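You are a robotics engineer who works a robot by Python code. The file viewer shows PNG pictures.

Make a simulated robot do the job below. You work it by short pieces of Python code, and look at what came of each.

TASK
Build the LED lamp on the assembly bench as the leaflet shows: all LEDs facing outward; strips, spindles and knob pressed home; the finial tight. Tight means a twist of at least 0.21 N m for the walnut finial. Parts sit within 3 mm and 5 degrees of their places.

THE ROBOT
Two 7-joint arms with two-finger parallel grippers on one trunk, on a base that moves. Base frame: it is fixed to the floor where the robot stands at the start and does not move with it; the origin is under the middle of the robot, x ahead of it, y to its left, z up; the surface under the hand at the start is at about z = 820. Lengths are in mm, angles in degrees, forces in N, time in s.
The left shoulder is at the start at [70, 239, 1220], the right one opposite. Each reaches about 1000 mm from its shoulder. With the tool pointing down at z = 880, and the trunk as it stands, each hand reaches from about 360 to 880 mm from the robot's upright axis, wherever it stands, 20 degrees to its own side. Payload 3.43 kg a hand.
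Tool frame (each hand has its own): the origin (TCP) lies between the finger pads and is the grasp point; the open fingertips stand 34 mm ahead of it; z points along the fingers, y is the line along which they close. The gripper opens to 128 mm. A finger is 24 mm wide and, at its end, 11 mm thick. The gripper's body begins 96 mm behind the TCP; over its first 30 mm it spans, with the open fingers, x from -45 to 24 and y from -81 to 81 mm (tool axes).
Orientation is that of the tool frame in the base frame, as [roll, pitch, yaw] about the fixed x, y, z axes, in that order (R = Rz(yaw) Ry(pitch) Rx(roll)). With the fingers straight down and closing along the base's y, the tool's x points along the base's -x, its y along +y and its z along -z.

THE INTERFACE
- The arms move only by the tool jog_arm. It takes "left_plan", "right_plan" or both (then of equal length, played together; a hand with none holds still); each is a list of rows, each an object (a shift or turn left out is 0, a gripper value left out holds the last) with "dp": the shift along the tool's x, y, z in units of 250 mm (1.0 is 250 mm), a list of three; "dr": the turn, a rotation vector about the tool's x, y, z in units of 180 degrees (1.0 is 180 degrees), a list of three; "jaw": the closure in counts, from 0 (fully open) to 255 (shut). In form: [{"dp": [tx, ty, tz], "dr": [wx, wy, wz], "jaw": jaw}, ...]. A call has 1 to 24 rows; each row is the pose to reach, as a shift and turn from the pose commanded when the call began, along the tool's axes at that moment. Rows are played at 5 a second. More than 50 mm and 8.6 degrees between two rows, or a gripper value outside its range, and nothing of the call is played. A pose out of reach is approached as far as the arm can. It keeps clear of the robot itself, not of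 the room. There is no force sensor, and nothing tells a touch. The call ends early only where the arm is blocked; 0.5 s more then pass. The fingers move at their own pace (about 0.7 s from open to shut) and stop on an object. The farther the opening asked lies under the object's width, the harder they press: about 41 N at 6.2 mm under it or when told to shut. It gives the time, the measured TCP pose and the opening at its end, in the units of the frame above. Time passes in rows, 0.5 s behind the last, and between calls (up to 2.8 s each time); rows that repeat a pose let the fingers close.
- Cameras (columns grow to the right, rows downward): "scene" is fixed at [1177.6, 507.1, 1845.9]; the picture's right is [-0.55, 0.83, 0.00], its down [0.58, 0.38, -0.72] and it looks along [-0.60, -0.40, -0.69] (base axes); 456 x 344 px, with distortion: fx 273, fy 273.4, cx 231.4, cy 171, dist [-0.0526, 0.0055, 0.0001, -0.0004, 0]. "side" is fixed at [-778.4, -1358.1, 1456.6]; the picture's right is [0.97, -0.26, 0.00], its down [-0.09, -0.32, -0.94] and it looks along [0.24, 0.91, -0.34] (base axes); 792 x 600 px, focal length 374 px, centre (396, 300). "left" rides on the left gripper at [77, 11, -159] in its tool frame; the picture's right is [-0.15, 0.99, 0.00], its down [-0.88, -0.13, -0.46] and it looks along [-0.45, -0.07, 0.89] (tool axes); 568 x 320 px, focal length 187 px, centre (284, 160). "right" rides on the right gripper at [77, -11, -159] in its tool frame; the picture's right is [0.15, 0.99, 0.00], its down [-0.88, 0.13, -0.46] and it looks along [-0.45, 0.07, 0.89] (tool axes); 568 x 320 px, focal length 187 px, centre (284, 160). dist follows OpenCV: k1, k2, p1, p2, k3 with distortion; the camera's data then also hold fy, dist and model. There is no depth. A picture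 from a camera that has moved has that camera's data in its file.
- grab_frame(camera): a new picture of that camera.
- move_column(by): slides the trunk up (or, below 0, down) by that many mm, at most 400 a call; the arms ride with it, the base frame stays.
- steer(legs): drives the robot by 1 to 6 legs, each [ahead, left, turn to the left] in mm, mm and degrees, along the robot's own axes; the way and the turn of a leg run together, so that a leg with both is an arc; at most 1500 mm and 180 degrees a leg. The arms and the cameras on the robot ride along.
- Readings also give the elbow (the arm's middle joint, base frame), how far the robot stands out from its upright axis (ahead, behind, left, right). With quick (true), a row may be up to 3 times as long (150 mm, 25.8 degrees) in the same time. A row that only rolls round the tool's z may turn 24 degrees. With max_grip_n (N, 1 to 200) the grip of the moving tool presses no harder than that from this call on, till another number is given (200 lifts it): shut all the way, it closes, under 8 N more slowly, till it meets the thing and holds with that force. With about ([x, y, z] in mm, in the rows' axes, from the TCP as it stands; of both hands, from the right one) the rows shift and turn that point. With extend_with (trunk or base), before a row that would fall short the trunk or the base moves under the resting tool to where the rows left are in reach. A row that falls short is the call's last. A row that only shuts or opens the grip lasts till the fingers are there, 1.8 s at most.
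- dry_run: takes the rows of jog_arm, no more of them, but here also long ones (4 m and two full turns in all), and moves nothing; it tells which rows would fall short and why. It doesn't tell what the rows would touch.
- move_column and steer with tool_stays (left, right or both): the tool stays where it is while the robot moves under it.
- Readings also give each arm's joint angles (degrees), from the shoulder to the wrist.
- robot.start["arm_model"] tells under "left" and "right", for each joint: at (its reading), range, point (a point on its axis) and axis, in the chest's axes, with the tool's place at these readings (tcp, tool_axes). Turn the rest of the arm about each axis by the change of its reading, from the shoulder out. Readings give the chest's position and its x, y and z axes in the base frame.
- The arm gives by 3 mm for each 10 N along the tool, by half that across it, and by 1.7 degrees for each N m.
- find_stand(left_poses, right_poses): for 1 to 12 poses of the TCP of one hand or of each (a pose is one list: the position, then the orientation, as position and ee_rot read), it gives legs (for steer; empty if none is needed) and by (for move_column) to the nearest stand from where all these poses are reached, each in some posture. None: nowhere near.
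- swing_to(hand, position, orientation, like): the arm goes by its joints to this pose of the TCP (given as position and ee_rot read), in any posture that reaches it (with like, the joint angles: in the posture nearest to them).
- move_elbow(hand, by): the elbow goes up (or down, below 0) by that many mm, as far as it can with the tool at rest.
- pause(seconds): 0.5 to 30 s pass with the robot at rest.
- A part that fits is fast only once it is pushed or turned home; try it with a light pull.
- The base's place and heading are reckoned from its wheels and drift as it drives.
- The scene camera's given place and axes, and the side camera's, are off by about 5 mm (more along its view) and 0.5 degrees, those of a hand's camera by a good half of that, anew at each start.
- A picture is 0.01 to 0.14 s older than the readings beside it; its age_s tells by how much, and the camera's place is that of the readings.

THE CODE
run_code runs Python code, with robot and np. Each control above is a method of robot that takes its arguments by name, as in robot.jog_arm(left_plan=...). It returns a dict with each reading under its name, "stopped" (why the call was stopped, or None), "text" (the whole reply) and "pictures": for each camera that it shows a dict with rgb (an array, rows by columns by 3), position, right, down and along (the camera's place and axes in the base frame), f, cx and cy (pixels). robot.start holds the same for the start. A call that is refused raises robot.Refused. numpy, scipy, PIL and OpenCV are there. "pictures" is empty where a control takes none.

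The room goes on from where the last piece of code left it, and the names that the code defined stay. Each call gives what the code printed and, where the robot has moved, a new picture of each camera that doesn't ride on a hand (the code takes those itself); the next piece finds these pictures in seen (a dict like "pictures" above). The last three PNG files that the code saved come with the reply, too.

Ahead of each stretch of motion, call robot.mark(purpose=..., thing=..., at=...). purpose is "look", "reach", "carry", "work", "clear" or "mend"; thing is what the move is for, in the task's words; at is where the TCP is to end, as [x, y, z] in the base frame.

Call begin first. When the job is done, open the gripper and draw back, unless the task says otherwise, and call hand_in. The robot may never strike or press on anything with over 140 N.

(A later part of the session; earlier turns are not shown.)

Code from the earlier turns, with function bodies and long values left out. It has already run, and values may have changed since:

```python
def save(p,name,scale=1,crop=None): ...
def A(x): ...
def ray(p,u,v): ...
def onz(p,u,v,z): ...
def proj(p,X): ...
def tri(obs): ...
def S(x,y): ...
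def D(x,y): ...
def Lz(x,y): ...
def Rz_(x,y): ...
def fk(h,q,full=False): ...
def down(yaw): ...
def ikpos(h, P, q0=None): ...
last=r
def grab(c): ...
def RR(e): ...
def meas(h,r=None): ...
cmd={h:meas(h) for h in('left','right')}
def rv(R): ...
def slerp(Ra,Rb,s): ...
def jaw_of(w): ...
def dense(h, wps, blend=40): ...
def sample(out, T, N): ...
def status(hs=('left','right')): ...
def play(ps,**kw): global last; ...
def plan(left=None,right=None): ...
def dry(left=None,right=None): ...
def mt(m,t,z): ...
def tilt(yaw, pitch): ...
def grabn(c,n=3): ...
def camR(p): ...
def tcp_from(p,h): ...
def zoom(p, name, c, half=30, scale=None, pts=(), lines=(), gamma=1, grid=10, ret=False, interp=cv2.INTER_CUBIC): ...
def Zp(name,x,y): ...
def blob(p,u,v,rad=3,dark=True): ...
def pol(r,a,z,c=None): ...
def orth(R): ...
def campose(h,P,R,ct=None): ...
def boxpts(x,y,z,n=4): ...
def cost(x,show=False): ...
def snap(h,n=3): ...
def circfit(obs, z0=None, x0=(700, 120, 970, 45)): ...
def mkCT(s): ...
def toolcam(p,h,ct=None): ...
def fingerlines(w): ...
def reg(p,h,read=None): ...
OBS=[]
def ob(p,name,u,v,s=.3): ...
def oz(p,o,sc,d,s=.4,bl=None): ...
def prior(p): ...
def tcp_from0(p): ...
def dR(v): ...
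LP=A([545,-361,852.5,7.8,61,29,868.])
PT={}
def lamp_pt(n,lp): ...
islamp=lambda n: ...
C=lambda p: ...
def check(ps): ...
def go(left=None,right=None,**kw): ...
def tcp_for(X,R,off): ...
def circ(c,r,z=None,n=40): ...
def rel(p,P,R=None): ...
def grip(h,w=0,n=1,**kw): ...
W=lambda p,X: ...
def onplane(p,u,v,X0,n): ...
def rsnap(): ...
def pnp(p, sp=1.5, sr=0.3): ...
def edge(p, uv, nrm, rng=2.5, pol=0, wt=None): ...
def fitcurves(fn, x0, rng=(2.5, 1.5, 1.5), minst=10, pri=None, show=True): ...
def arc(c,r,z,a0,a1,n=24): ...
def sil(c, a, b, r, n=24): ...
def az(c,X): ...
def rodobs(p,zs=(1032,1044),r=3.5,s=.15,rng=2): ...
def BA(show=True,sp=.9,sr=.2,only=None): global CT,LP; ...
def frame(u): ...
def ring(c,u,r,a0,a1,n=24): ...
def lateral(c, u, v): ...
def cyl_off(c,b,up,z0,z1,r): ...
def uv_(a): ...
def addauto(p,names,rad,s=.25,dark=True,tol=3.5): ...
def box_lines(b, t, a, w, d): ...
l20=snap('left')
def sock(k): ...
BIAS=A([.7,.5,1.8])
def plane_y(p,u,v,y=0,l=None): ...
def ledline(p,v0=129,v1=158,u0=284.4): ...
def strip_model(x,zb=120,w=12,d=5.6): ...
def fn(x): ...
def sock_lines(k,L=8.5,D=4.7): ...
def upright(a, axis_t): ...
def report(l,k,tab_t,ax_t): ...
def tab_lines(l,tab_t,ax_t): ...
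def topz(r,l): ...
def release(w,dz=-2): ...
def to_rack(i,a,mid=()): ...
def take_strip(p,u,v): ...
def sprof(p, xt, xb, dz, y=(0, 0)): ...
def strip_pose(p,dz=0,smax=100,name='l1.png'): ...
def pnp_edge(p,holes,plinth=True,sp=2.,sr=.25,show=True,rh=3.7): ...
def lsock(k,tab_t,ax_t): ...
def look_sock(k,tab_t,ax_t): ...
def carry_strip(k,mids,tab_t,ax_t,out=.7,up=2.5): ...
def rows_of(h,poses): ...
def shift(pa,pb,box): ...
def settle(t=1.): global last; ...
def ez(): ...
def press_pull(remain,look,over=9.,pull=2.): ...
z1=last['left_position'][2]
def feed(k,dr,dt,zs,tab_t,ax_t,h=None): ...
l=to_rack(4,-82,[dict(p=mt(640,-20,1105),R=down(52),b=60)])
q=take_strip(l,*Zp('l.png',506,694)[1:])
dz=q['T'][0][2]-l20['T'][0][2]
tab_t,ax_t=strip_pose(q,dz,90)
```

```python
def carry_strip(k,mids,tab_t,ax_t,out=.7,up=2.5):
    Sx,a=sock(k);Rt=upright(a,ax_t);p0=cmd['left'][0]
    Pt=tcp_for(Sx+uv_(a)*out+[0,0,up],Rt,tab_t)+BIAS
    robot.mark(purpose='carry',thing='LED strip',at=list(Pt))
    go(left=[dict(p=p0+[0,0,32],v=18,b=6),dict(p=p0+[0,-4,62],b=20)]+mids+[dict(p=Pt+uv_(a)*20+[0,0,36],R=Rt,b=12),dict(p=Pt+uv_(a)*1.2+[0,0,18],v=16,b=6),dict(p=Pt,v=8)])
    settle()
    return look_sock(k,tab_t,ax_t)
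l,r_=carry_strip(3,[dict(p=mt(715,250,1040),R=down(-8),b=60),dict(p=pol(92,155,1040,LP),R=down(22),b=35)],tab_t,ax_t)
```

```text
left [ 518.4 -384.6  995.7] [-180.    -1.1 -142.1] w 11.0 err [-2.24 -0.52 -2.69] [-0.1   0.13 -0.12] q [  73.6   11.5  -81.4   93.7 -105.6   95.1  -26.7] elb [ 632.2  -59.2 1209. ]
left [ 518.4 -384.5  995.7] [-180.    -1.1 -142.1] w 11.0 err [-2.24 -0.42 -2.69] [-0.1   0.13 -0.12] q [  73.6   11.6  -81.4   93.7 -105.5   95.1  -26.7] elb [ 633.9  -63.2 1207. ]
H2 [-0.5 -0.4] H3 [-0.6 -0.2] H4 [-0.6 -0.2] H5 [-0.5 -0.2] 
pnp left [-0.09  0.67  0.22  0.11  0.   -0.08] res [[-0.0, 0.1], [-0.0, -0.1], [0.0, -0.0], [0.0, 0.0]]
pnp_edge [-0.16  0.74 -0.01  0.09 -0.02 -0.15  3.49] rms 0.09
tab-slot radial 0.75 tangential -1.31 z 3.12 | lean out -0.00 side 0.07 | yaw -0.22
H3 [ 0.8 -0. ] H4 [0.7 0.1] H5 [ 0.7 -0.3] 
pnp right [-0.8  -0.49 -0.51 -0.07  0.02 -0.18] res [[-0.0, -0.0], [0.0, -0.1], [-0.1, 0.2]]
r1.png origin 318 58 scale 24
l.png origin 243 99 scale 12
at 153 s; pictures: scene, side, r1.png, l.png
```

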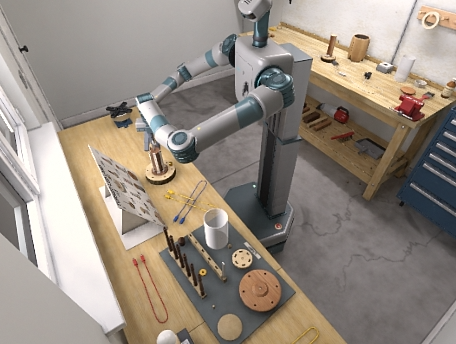

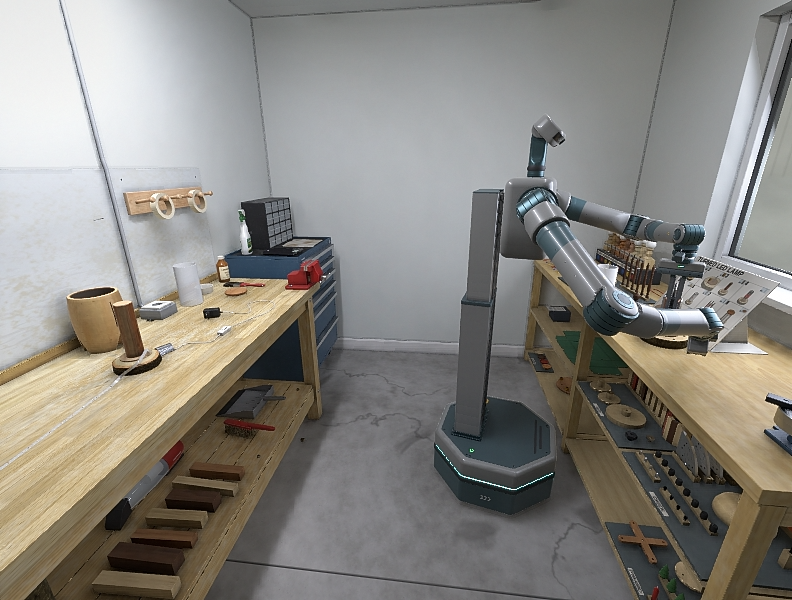

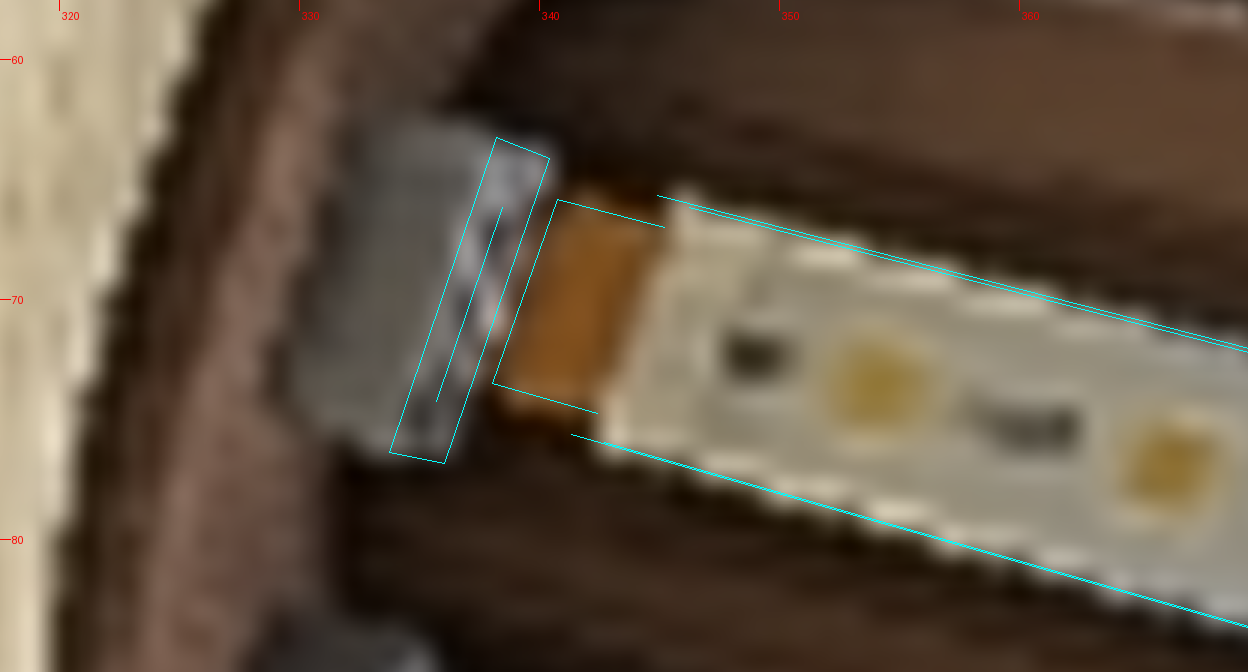

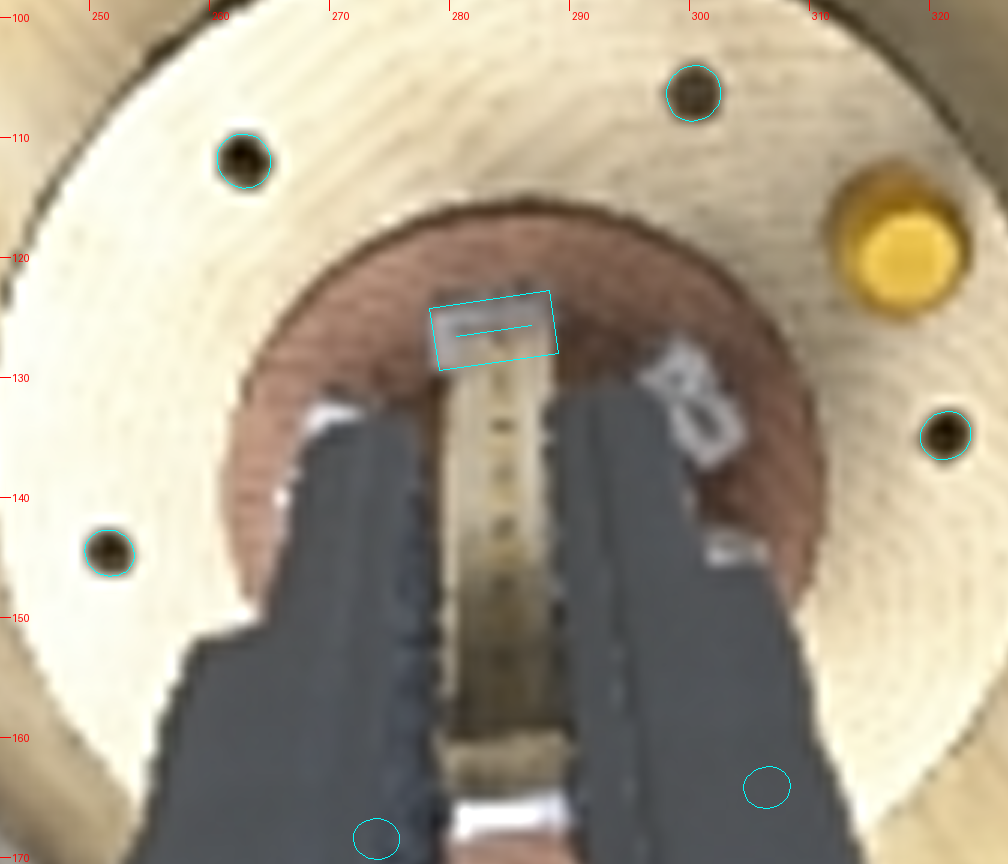

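```python
robot.mark(purpose='work',thing='LED strip',at=list(cmd['left'][0]-[0,0,10]))
l,ok=feed(3,.85,-1.15,[.5,1.5,3,4.9,6.7],tab_t,ax_t,h=3.12);print(ok)
```

```text
left [ 520.4 -385.   989.8] [-180.    -1.  -142.1] w 11.0 err [-1.62 -0.54 -1.89] [-0.04  0.05 -0.12] q [  73.2   11.5  -81.7   93.2 -106.    94.6  -27.2] elb [ 634.2  -60.1 1204.7]
H2 [-0.6 -0.1] H3 [-0.6  0.2] H4 [-0.5  0.1] H5 [-0.4  0.1] 
pnp left [-0.52  0.32  0.69  0.09  0.06 -0.07] res [[0.0, 0.1], [-0.0, -0.1], [-0.0, 0.0], [-0.0, -0.0]]
pnp_edge [-0.59  0.4   0.42  0.09  0.03 -0.13  3.51] rms 0.1
tab-slot radial 0.12 tangential 0.08 z -3.15 | lean out -0.01 side 0.08 | yaw -0.23
left [ 520.3 -385.9  985.6] [ 179.7   -0.8 -142. ] w 11.0 err [-1.72 -1.44  6.94] [ 0.32  0.08 -0.02] q [  72.9   11.2  -82.    92.1 -106.2   94.3  -27.8] elb [ 629.8  -62.9 1201.5]
H2 [-0.9 -0.8] H3 [-0.8 -0.4] H4 [-0.4 -0.4] H5 [-0.2 -0.6] 
pnp left [-0.28  0.62  2.48  0.12  0.01 -0.14] res [[0.1, 0.1], [0.1, -0.1], [-0.0, -0.0], [-0.1, 0.0]]
pnp_edge [-0.48  0.76  2.88  0.04 -0.03 -0.23  3.56] rms 0.09
tab-slot radial 0.13 tangential -0.01 z -7.41 | lean out 0.13 side 0.17 | yaw -0.25
left [ 520.6 -385.8  985.6] [ 179.8   -1.  -141.9] w 11.0 err [-1.42 -1.34 -4.35] [0.12 0.17 0.08] q [  73.    11.5  -81.9   92.7 -106.    94.3  -27.3] elb [ 629.4  -61.7 1199.7]
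rose 0.0
H2 [-0.5 -0.1] H3 [-0.5  0. ] H4 [-0.6  0.1] H5 [-0.5  0.3] 
pnp left [-0.3   0.49 -0.28  0.1   0.07 -0.12] res [[0.0, 0.1], [-0.0, -0.0], [0.0, 0.0], [-0.0, -0.1]]
pnp_edge [-0.43  0.58 -0.56  0.07  0.   -0.2   3.58] rms 0.09
tab-slot radial 0.23 tangential -0.06 z -7.10 | lean out -0.04 side 0.19 | yaw -0.16
H3 [ 0.4 -0.2] H4 [ 0.5 -0.3] H5 [ 0.3 -0.4] 
pnp right [-0.66 -0.93 -0.04  0.01 -0.06 -0.05] res [[0.0, -0.0], [-0.1, -0.0], [0.0, 0.1]]
r1.png origin 318 58 scale 24
l.png origin 243 99 scale 12
True
at 156 s; pictures: scene, side, r1.png, l.png
```

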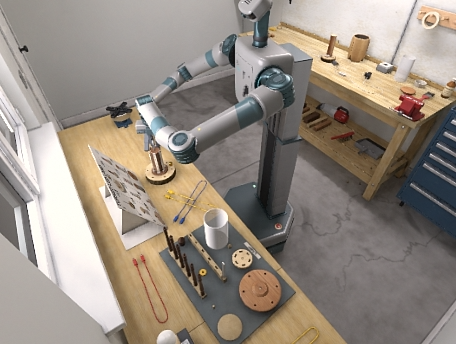

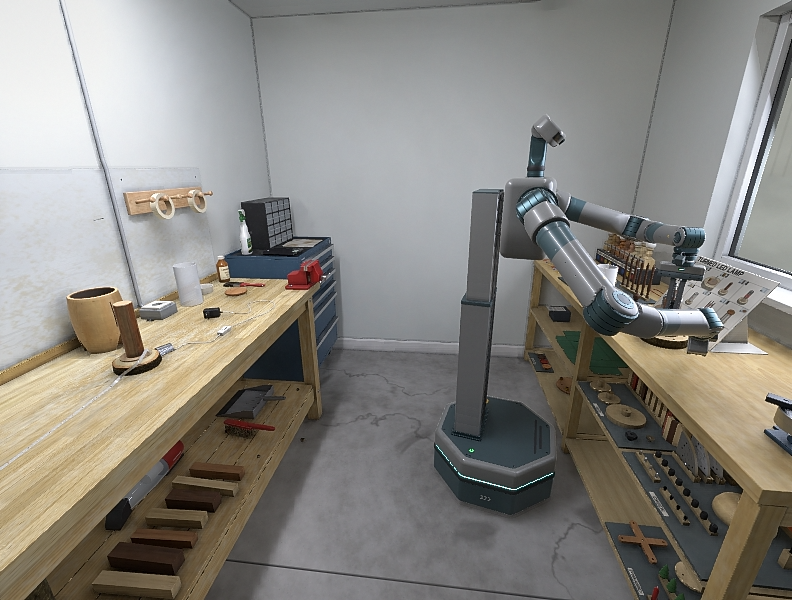

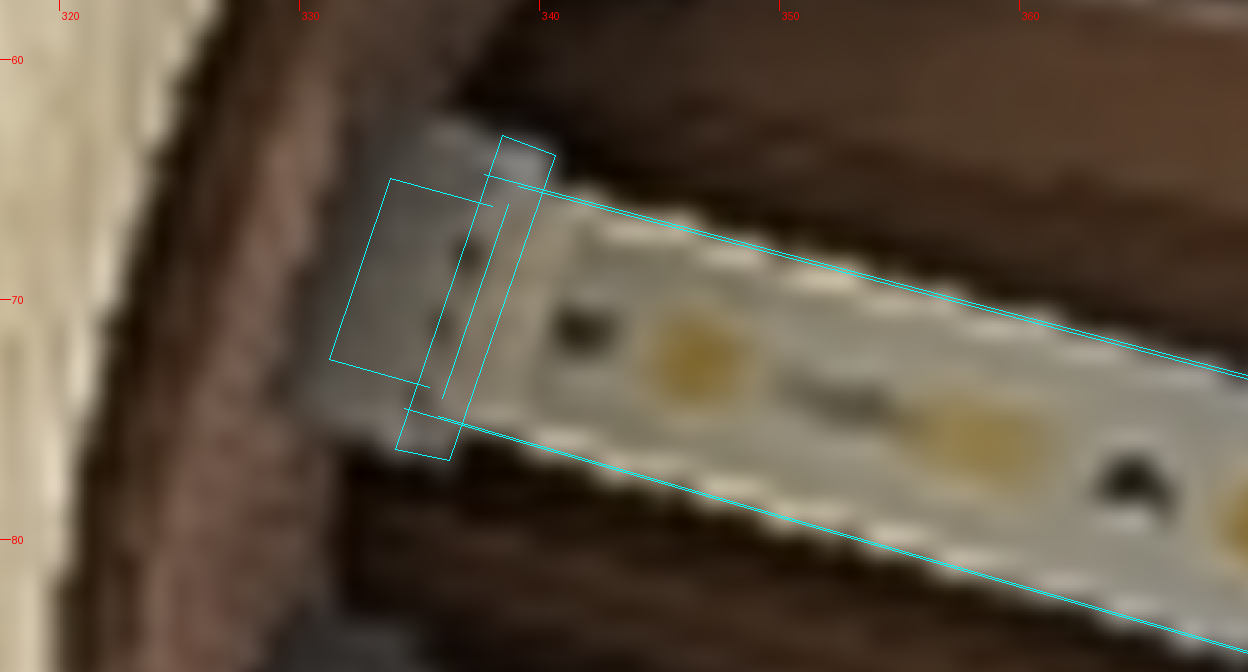

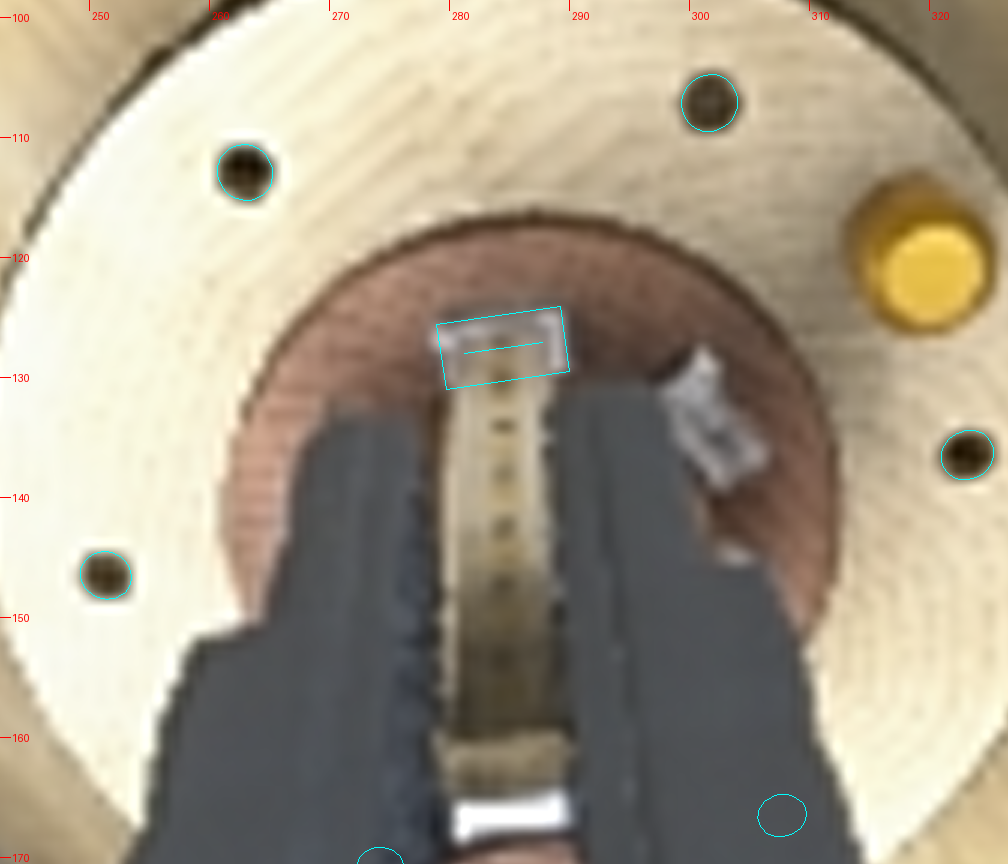

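```python
l=to_rack(5,-142,[dict(p=mt(620,0,1100),R=down(15),b=60)])
```

```text
left [ 521.2 -385.6  985.9] [ 179.8   -0.9 -141.9] w 20.6 err [-0.82 -1.14 -2.05] [0.18 0.09 0.08] q [  73.    11.5  -81.9   92.6 -106.    94.3  -27.4] elb [ 630.3  -59.  1203.6]
left [ 826.5  243.  1005.7] [179.9  -0.1 163.1] w 25.9 err [ 0.96 -0.71 -1.6 ] [ 0.12  0.07 -0.1 ] q [  65.4   86.4  -76.2   94.4  -92.5   79.3 -153.6] elb [ 559.2  446.  1307.2]
T1 [-0.9  0.2] T2 [-0.8  0. ] T3 [-0.7 -0. ] 
T [-0.7  0.1] 
washer [-0.8  0.1] 
pnp left [ 0.11  1.03 -0.35  0.05 -0.09 -0.06] res [[0.1, -0.1], [0.0, 0.0], [-0.0, 0.1], [-0.1, -0.0], [0.2, 0.1]]
l.png origin 256 102 scale 17
at 162 s; pictures: scene, side, l.png
```

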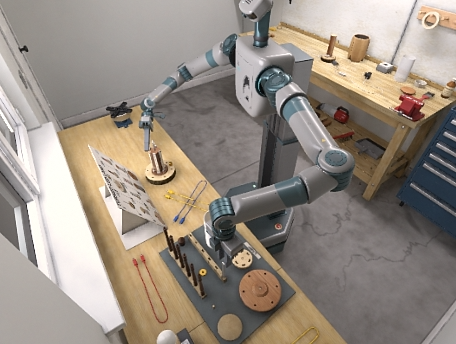

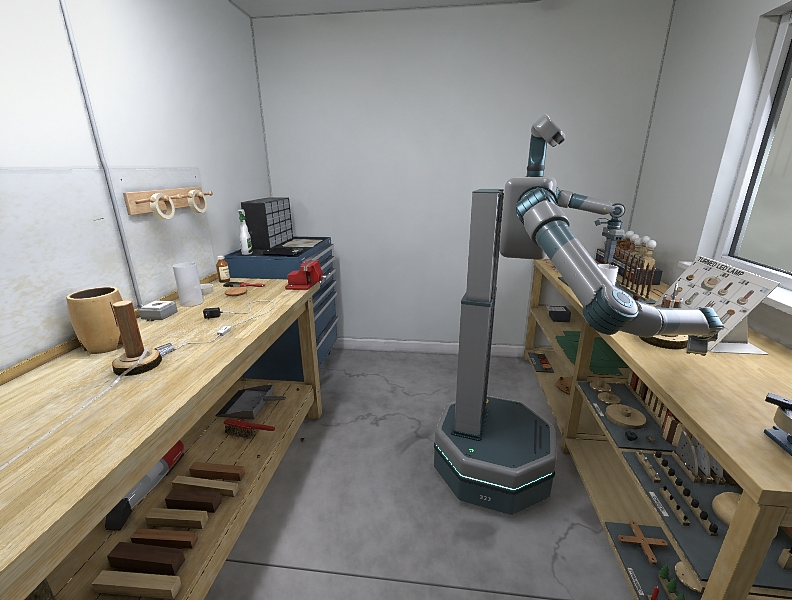

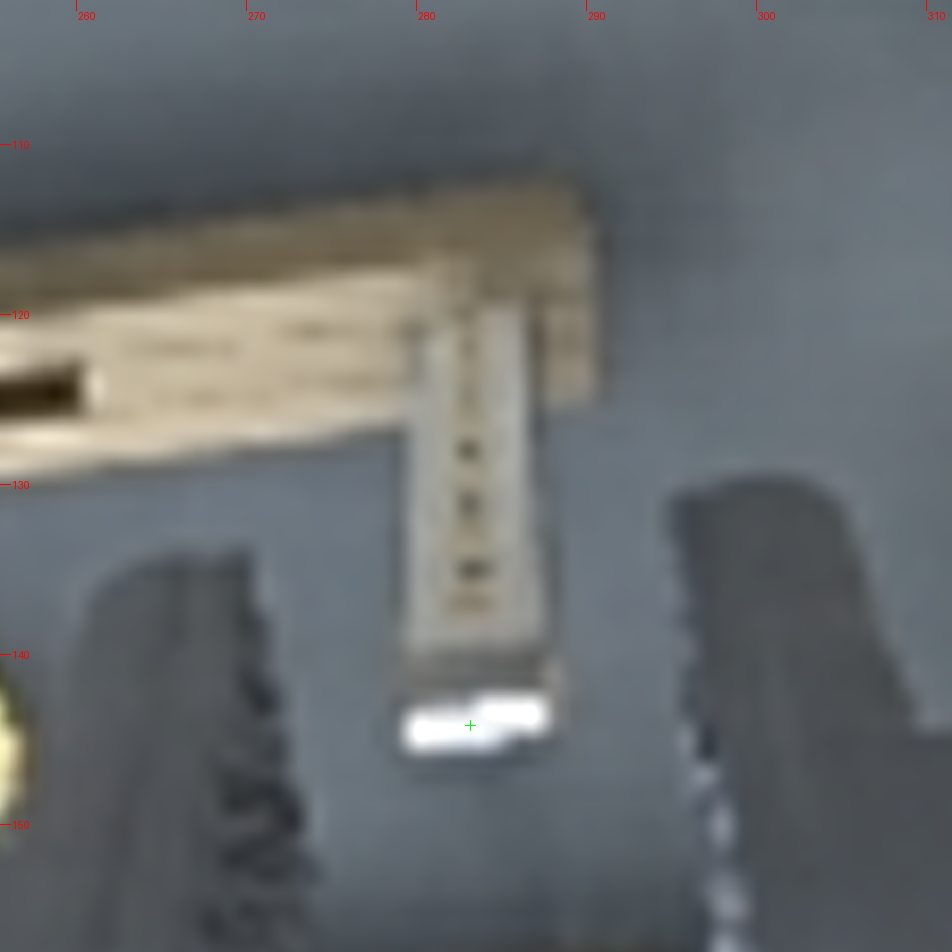

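```python
l6a=l
q=take_strip(l,*Zp('l.png',477,722)[1:]);dz=q['T'][0][2]-l20['T'][0][2];print(dz);l6b=q
tab_t,ax_t=strip_pose(q,dz,90);print(tab_t,ax_t)
zoom(C(q),'d.png',PT['D'],45,lines=[circ(PT['D'],40.3)],pts=[PT['D'+c] for c in 'abcdef'])
save(q,'full.png',2)
```

```text
top [832.47 241.45 959.5 ]
left [822.4 241.9 955.1] [179.9  -0.1 163.1] w 25.9 err [-1.42 -0.93 -0.54] [ 0.28  0.04 -0.25] q [  60.9   84.8  -78.5   93.   -93.8   72.6 -153.1] elb [ 566.   439.  1294.4]
left [822.8 242.3 955.1] [179.7  -0.2 163. ] w 10.5 err [-1.02 -0.53 -0.54] [ 0.5   0.08 -0.35] q [  60.9   84.7  -78.5   92.9  -93.9   72.8 -153.1] elb [ 565.   440.6 1294.5]
T1 [-0.8  0.1] T2 [-0.9 -0.1] T3 [-1.1  0.1] 
T [-0.9  0.2] 
pnp left [ 0.17  0.74  0.61  0.07 -0.1   0.07] res [[0.0, -0.0], [0.1, 0.1], [0.0, 0.0], [-0.1, -0.0]]
z 956.2805742663522
1.2129292160046816
corr 0.87 top x -8.18 bottom x -10.23; led y -0.16 [(np.float64(0.6), np.float64(-7.0), np.float64(-12.0))]
l1.png origin 268 121 scale 20
[-10.34  -0.1  127.71] [ -2.05   0.   125.3 ]
d.png origin 217 6 scale 11
at 165 s; pictures: scene, side, l1.png, d.png, full.png
```

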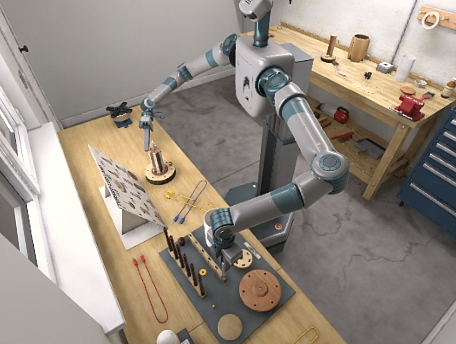

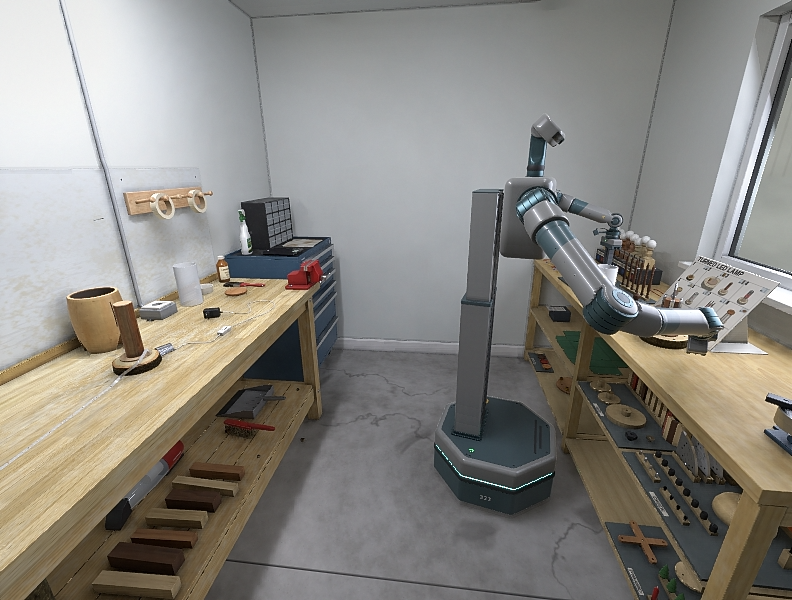

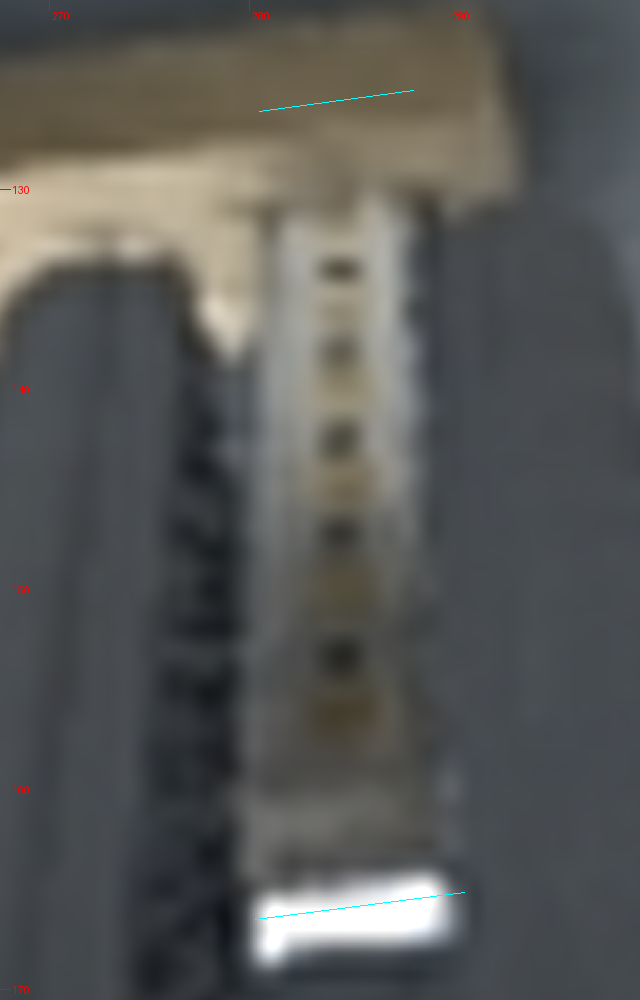

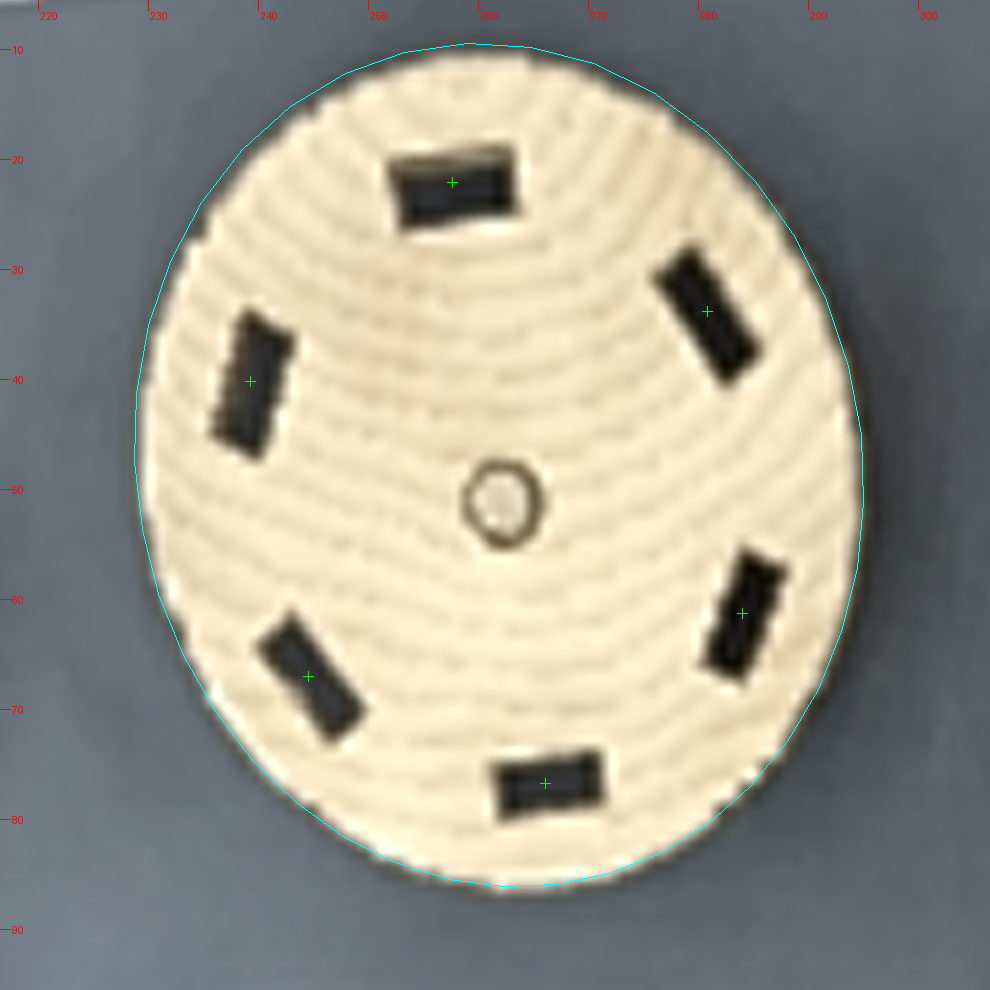

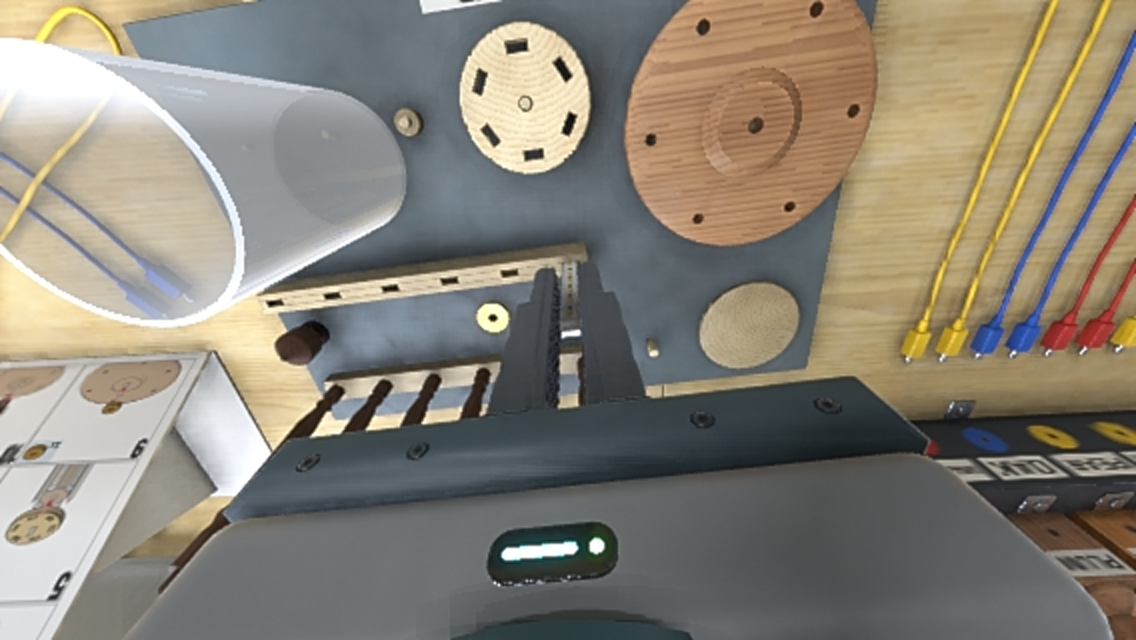

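```python
l,r_=carry_strip(2,[dict(p=mt(720,260,1040),R=down(-18),b=60),dict(p=pol(105,135,1040,LP),R=down(-22),b=35)],tab_t,ax_t)
```

```text
left [ 514.8 -346.9  996.8] [180.   -1.3 157.9] w 10.5 err [-0.14  0.17 -3.49] [ 0.14  0.33 -0.12] q [  75.2   15.6  -84.2  100.3 -102.8   94.1  -83.3] elb [ 649.4  -34.6 1217. ]
left [ 514.9 -346.9  996.6] [179.9  -1.3 157.9] w 10.5 err [-0.04  0.17 -3.69] [ 0.23  0.3  -0.12] q [  75.2   15.6  -84.2  100.3 -102.8   94.1  -83.3] elb [ 649.4  -34.6 1217. ]
H1 [-0.3 -0.1] H2 [-0.6  0.2] H3 [-0.5  0.3] H4 [-0.4  0.4] 
pnp left [ 0.14  0.53 -0.45  0.11 -0.03 -0.21] res [[-0.1, 0.1], [0.0, -0.1], [0.0, 0.0], [0.0, -0.1]]
pnp_edge [ 0.33  0.55 -1.15  0.07 -0.03 -0.32  3.51] rms 0.1
tab-slot radial 0.78 tangential -1.57 z 1.33 | lean out -0.20 side 0.17 | yaw -0.41
H3 [0.3 0.1] H4 [0.3 0.2] H5 [ 0.4 -0.4] 
pnp right [-0.88 -0.09 -0.16 -0.03  0.02 -0.26] res [[-0.0, -0.0], [0.1, -0.2], [-0.1, 0.2]]
r1.png origin 329 39 scale 24
l.png origin 243 99 scale 12
at 171 s; pictures: scene, side, r1.png, l.png
```

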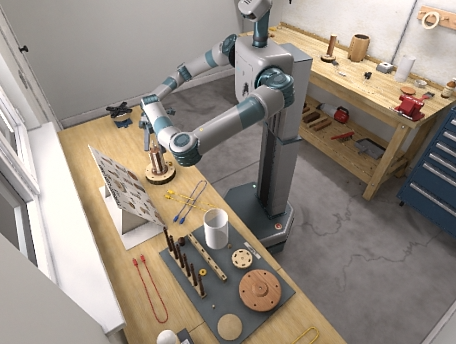

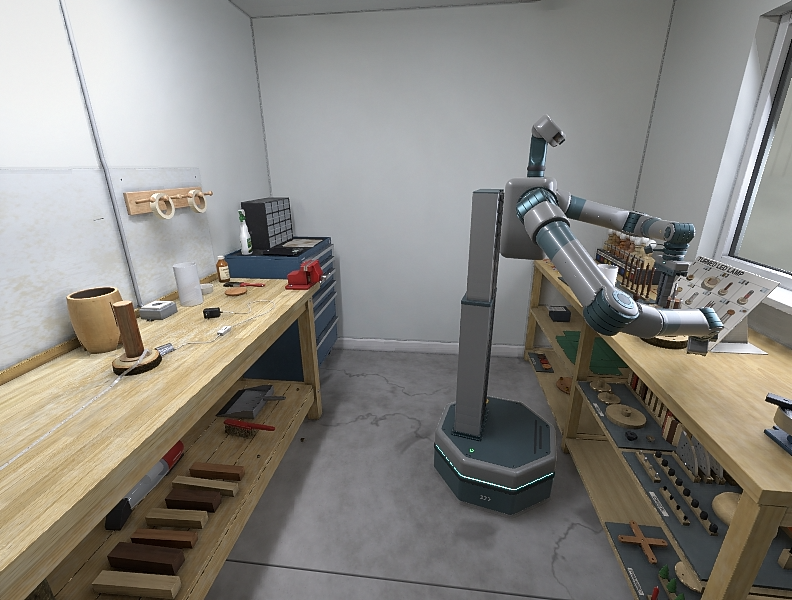

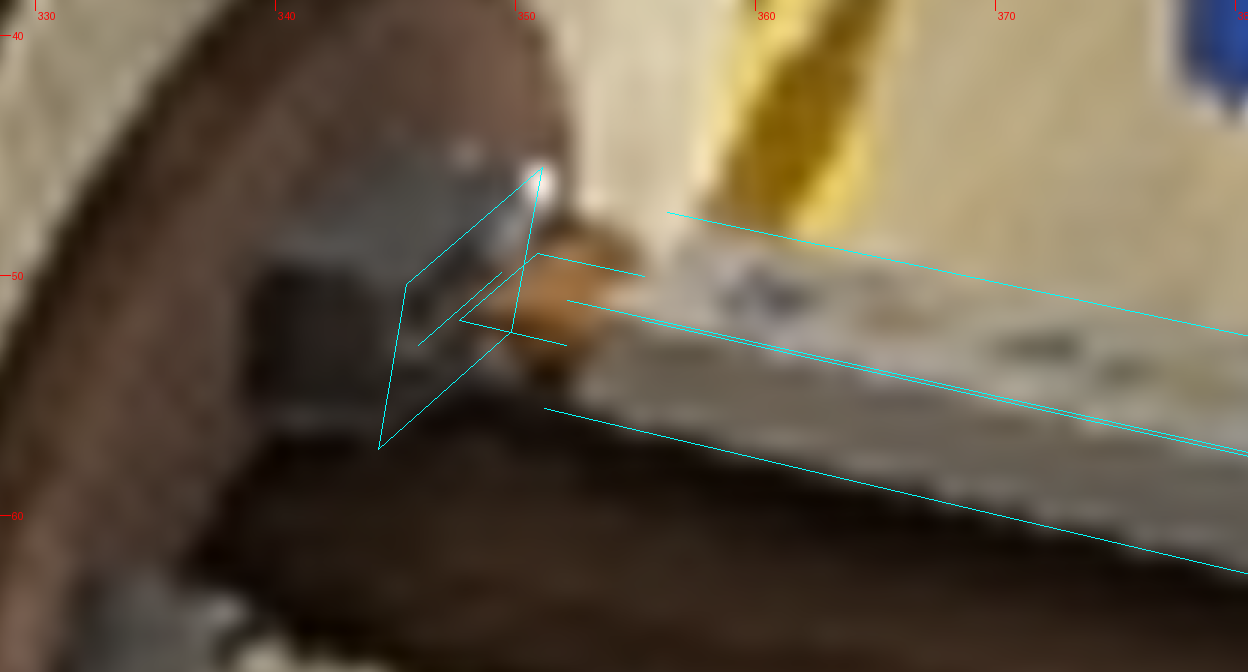

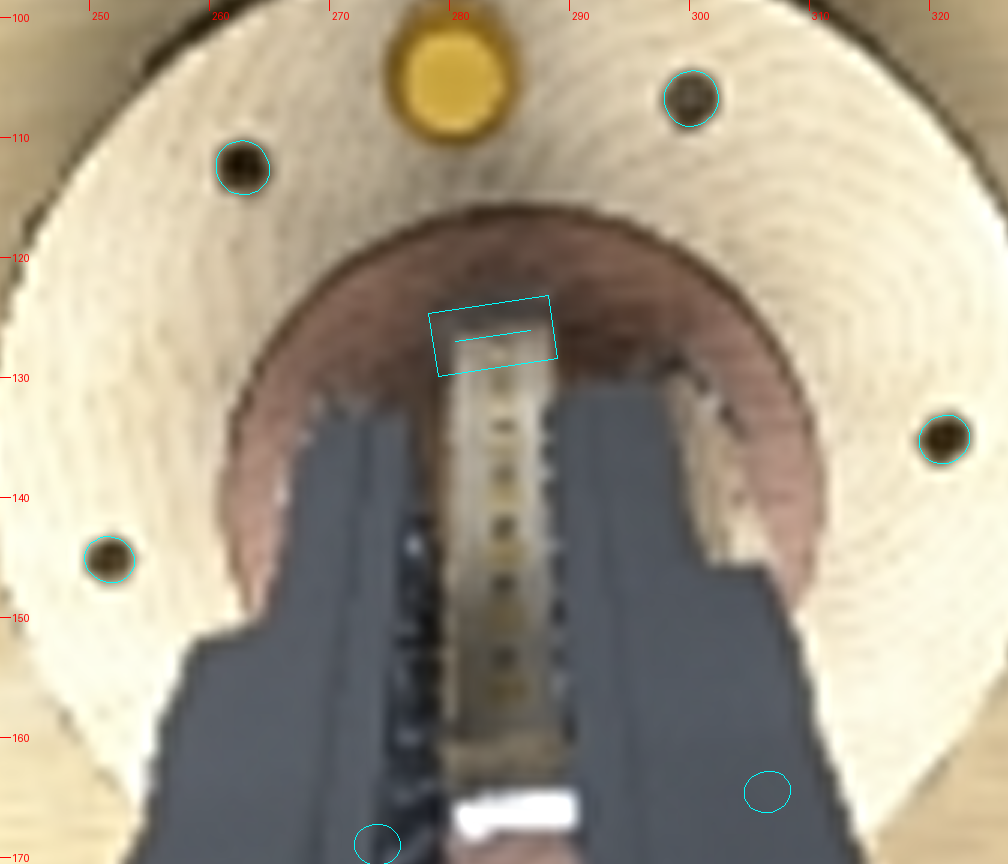

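```python
robot.mark(purpose='work',thing='LED strip',at=list(cmd['left'][0]-[0,0,10]))
l,ok=feed(2,.85,-1.4,[0,.6,2,3.9,5.7],tab_t,ax_t,h=2.0);print(ok)
```

```text
left [ 513.7 -348.9  992.4] [179.9  -1.2 157.9] w 10.5 err [-1.51 -0.21 -2.19] [ 0.19  0.2  -0.12] q [  74.9   15.3  -84.5   99.8 -103.2   93.8  -83.5] elb [ 647.4  -37.4 1217.2]
H1 [-0.6 -0.5] H2 [-0.9 -0.3] H3 [-0.7 -0.1] H4 [-0.5 -0.1] 
pnp left [ 0.57  0.64  0.5   0.07 -0.08 -0.2 ] res [[-0.1, 0.1], [0.1, -0.0], [-0.0, -0.0], [-0.0, 0.0]]
pnp_edge [ 0.74  0.68  0.15  0.03 -0.05 -0.25  3.5 ] rms 0.08
tab-slot radial 0.34 tangential 0.11 z -2.09 | lean out -0.18 side 0.14 | yaw -0.33
left [ 514.3 -347.8  987. ] [179.7  -1.  158. ] w 10.5 err [-0.91  0.89  5.92] [ 0.3  -0.06 -0.02] q [  74.5   15.1  -84.8   99.2 -103.7   93.5  -83.8] elb [ 647.9  -36.8 1214.9]
H1 [-0.2 -0.6] H2 [-0.2 -0.4] H3 [ 0.2 -0.3] H4 [ 0.4 -0.3] 
pnp left [-0.   -0.1   1.95  0.01 -0.03 -0.22] res [[0.1, 0.0], [0.1, -0.0], [-0.1, 0.0], [-0.1, -0.0]]
pnp_edge [-0.12 -0.01  2.59  0.02 -0.01 -0.3   3.57] rms 0.12
tab-slot radial 0.11 tangential -0.12 z -7.57 | lean out -0.06 side 0.21 | yaw -0.34
left [ 514.4 -347.8  987. ] [179.8  -1.  158. ] w 10.5 err [-0.81  0.89 -5.21] [ 0.21 -0.02 -0.02] q [  74.6   15.3  -84.8   99.7 -103.7   93.5  -83.4] elb [ 647.6  -34.8 1212.6]
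rose 0.0
H1 [0.2 0.1] H2 [-0.1  0.1] H3 [-0.1  0.3] H4 [0.  0.6] 
pnp left [-0.1  -0.02 -0.79  0.07  0.03 -0.25] res [[-0.0, 0.0], [0.0, 0.1], [-0.0, 0.0], [-0.0, -0.1]]
pnp_edge [-0.18  0.13 -0.65  0.03  0.01 -0.32  3.6 ] rms 0.11
tab-slot radial 0.22 tangential -0.13 z -7.12 | lean out -0.10 side 0.15 | yaw -0.35
H3 [0.1 0.2] H4 [0.2 0.4] H5 [ 0.4 -0.2] 
pnp right [-0.96  0.06 -0.17  0.    0.03 -0.25] res [[0.0, -0.0], [0.0, -0.2], [-0.1, 0.2]]
r1.png origin 329 39 scale 24
l.png origin 243 99 scale 12
True
at 175 s; pictures: scene, side, r1.png, l.png
```

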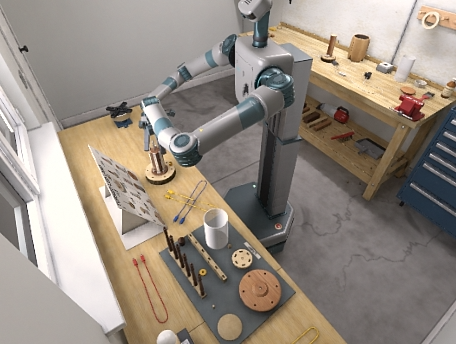

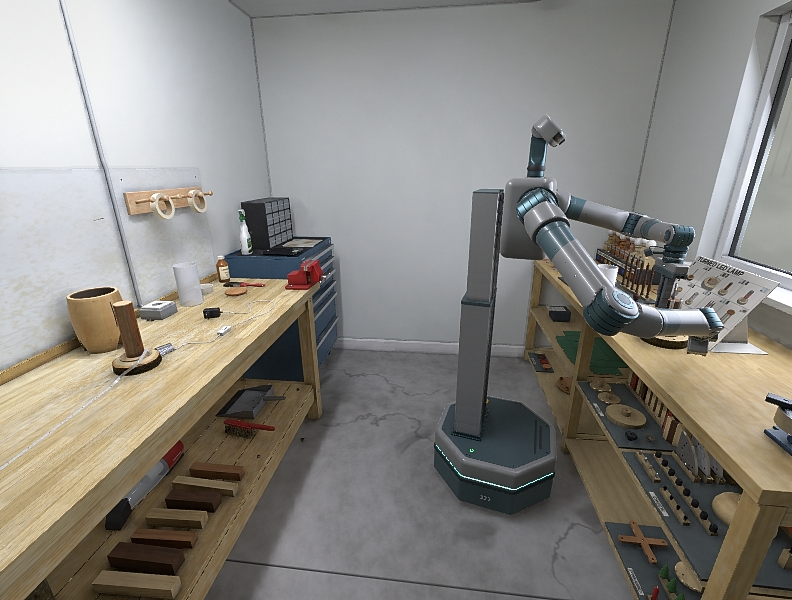

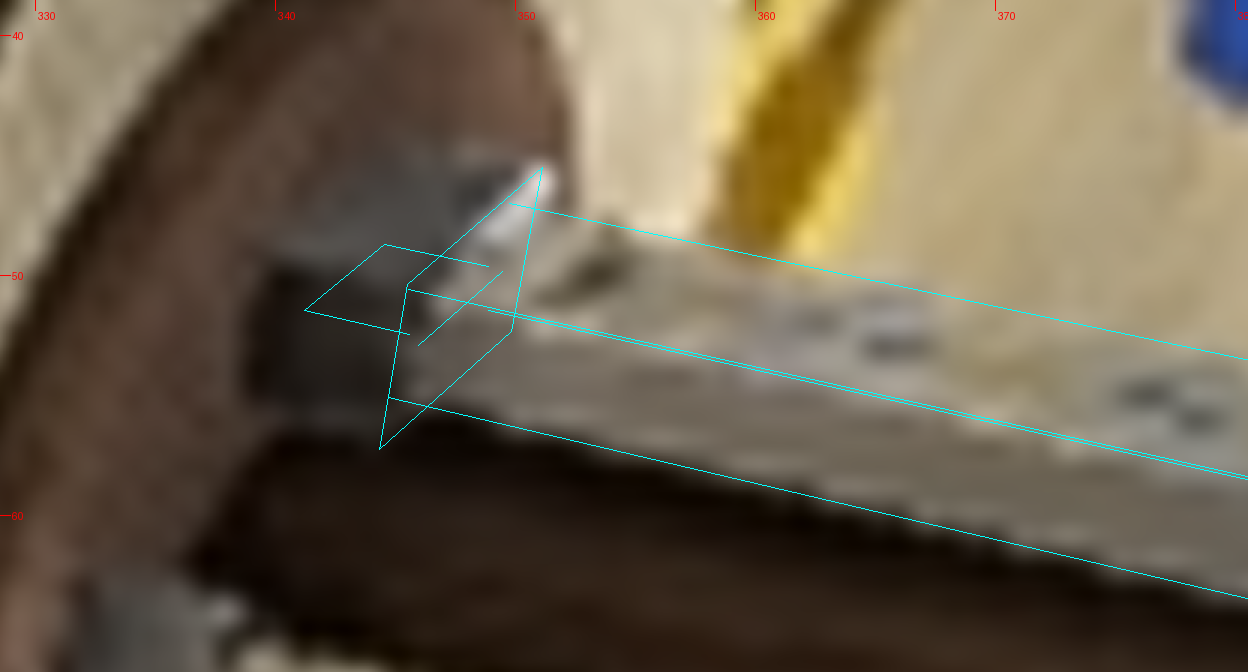

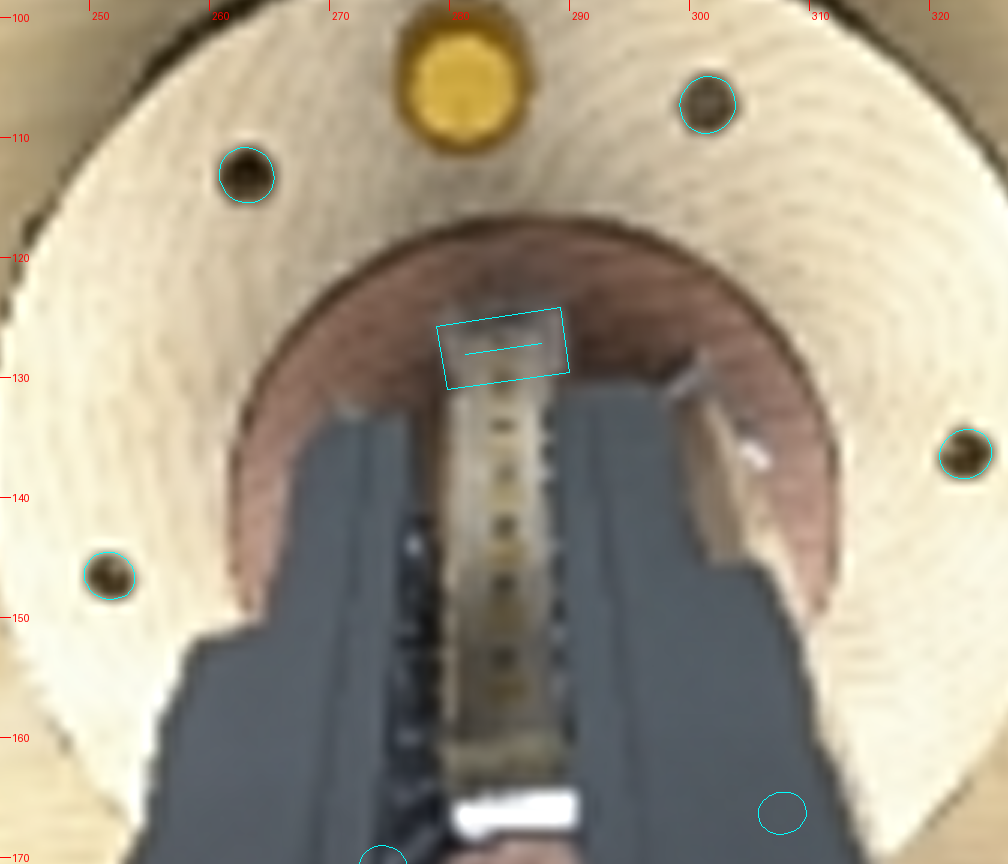

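```python
def slot(c,R,a,rs,hw,ht,n=8):
    # four sides of a slot; c centre, R columns: plane axes
    e=R[:,0]*np.cos(np.radians(a))+R[:,1]*np.sin(np.radians(a));t=np.cross(R[:,2],e);m=A(c)+e*rs
    return [np.linspace(m+e*ht-t*hw*.7,m+e*ht+t*hw*.7,n),np.linspace(m-e*ht+t*hw*.7,m-e*ht-t*hw*.7,n),np.linspace(m+t*hw+e*ht*.5,m+t*hw-e*ht*.5,3),np.linspace(m-t*hw-e*ht*.5,m-t*hw+e*ht*.5,3)]
def dm(x,ps):
    o=[]
    for p in ps:
        c=C(p);o.append((c,arc(x,x[4],x[2],0,355,60)))
        for k in range(6): o+=[(c,s) for s in slot(x[:3],np.eye(3),x[3]+60*k,x[5],x[6],x[7])]
    return o
for ps in([l6a],[l6b],[l6a,l6b]):
    x=fitcurves(lambda x:dm(x,ps),[729.6,258.5,851.7,42,40,28.8,6.3,3],rng=(1.5,1.2),pri=[3,3,.3,5,3,3,3,3],show=False);print(x)
xd=x
zoom(C(l6b),'t.png',PT['T'],70,lines=[circ(PT['T'],25,859.6),circ(PT['T'],20,866.4),circ(PT['T'],77,859.6)])
zoom(C(l6b),'t0.png',PT['T'],35)
zoom(C(l20),'t1.png',PT['T'],35)
```

```text
[729.97 258.65 851.7   42.34  39.56  28.88   6.32   2.84]
[730.09 258.44 851.7   42.46  39.56  28.89   6.39   2.93]
[730.04 258.53 851.69  42.4   39.56  28.88   6.36   2.89]
t.png origin 307 -8 scale 7
t0.png origin 342 27 scale 14
t1.png origin 547 -1 scale 14
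at 175 s; pictures: t.png, t0.png, t1.png
```

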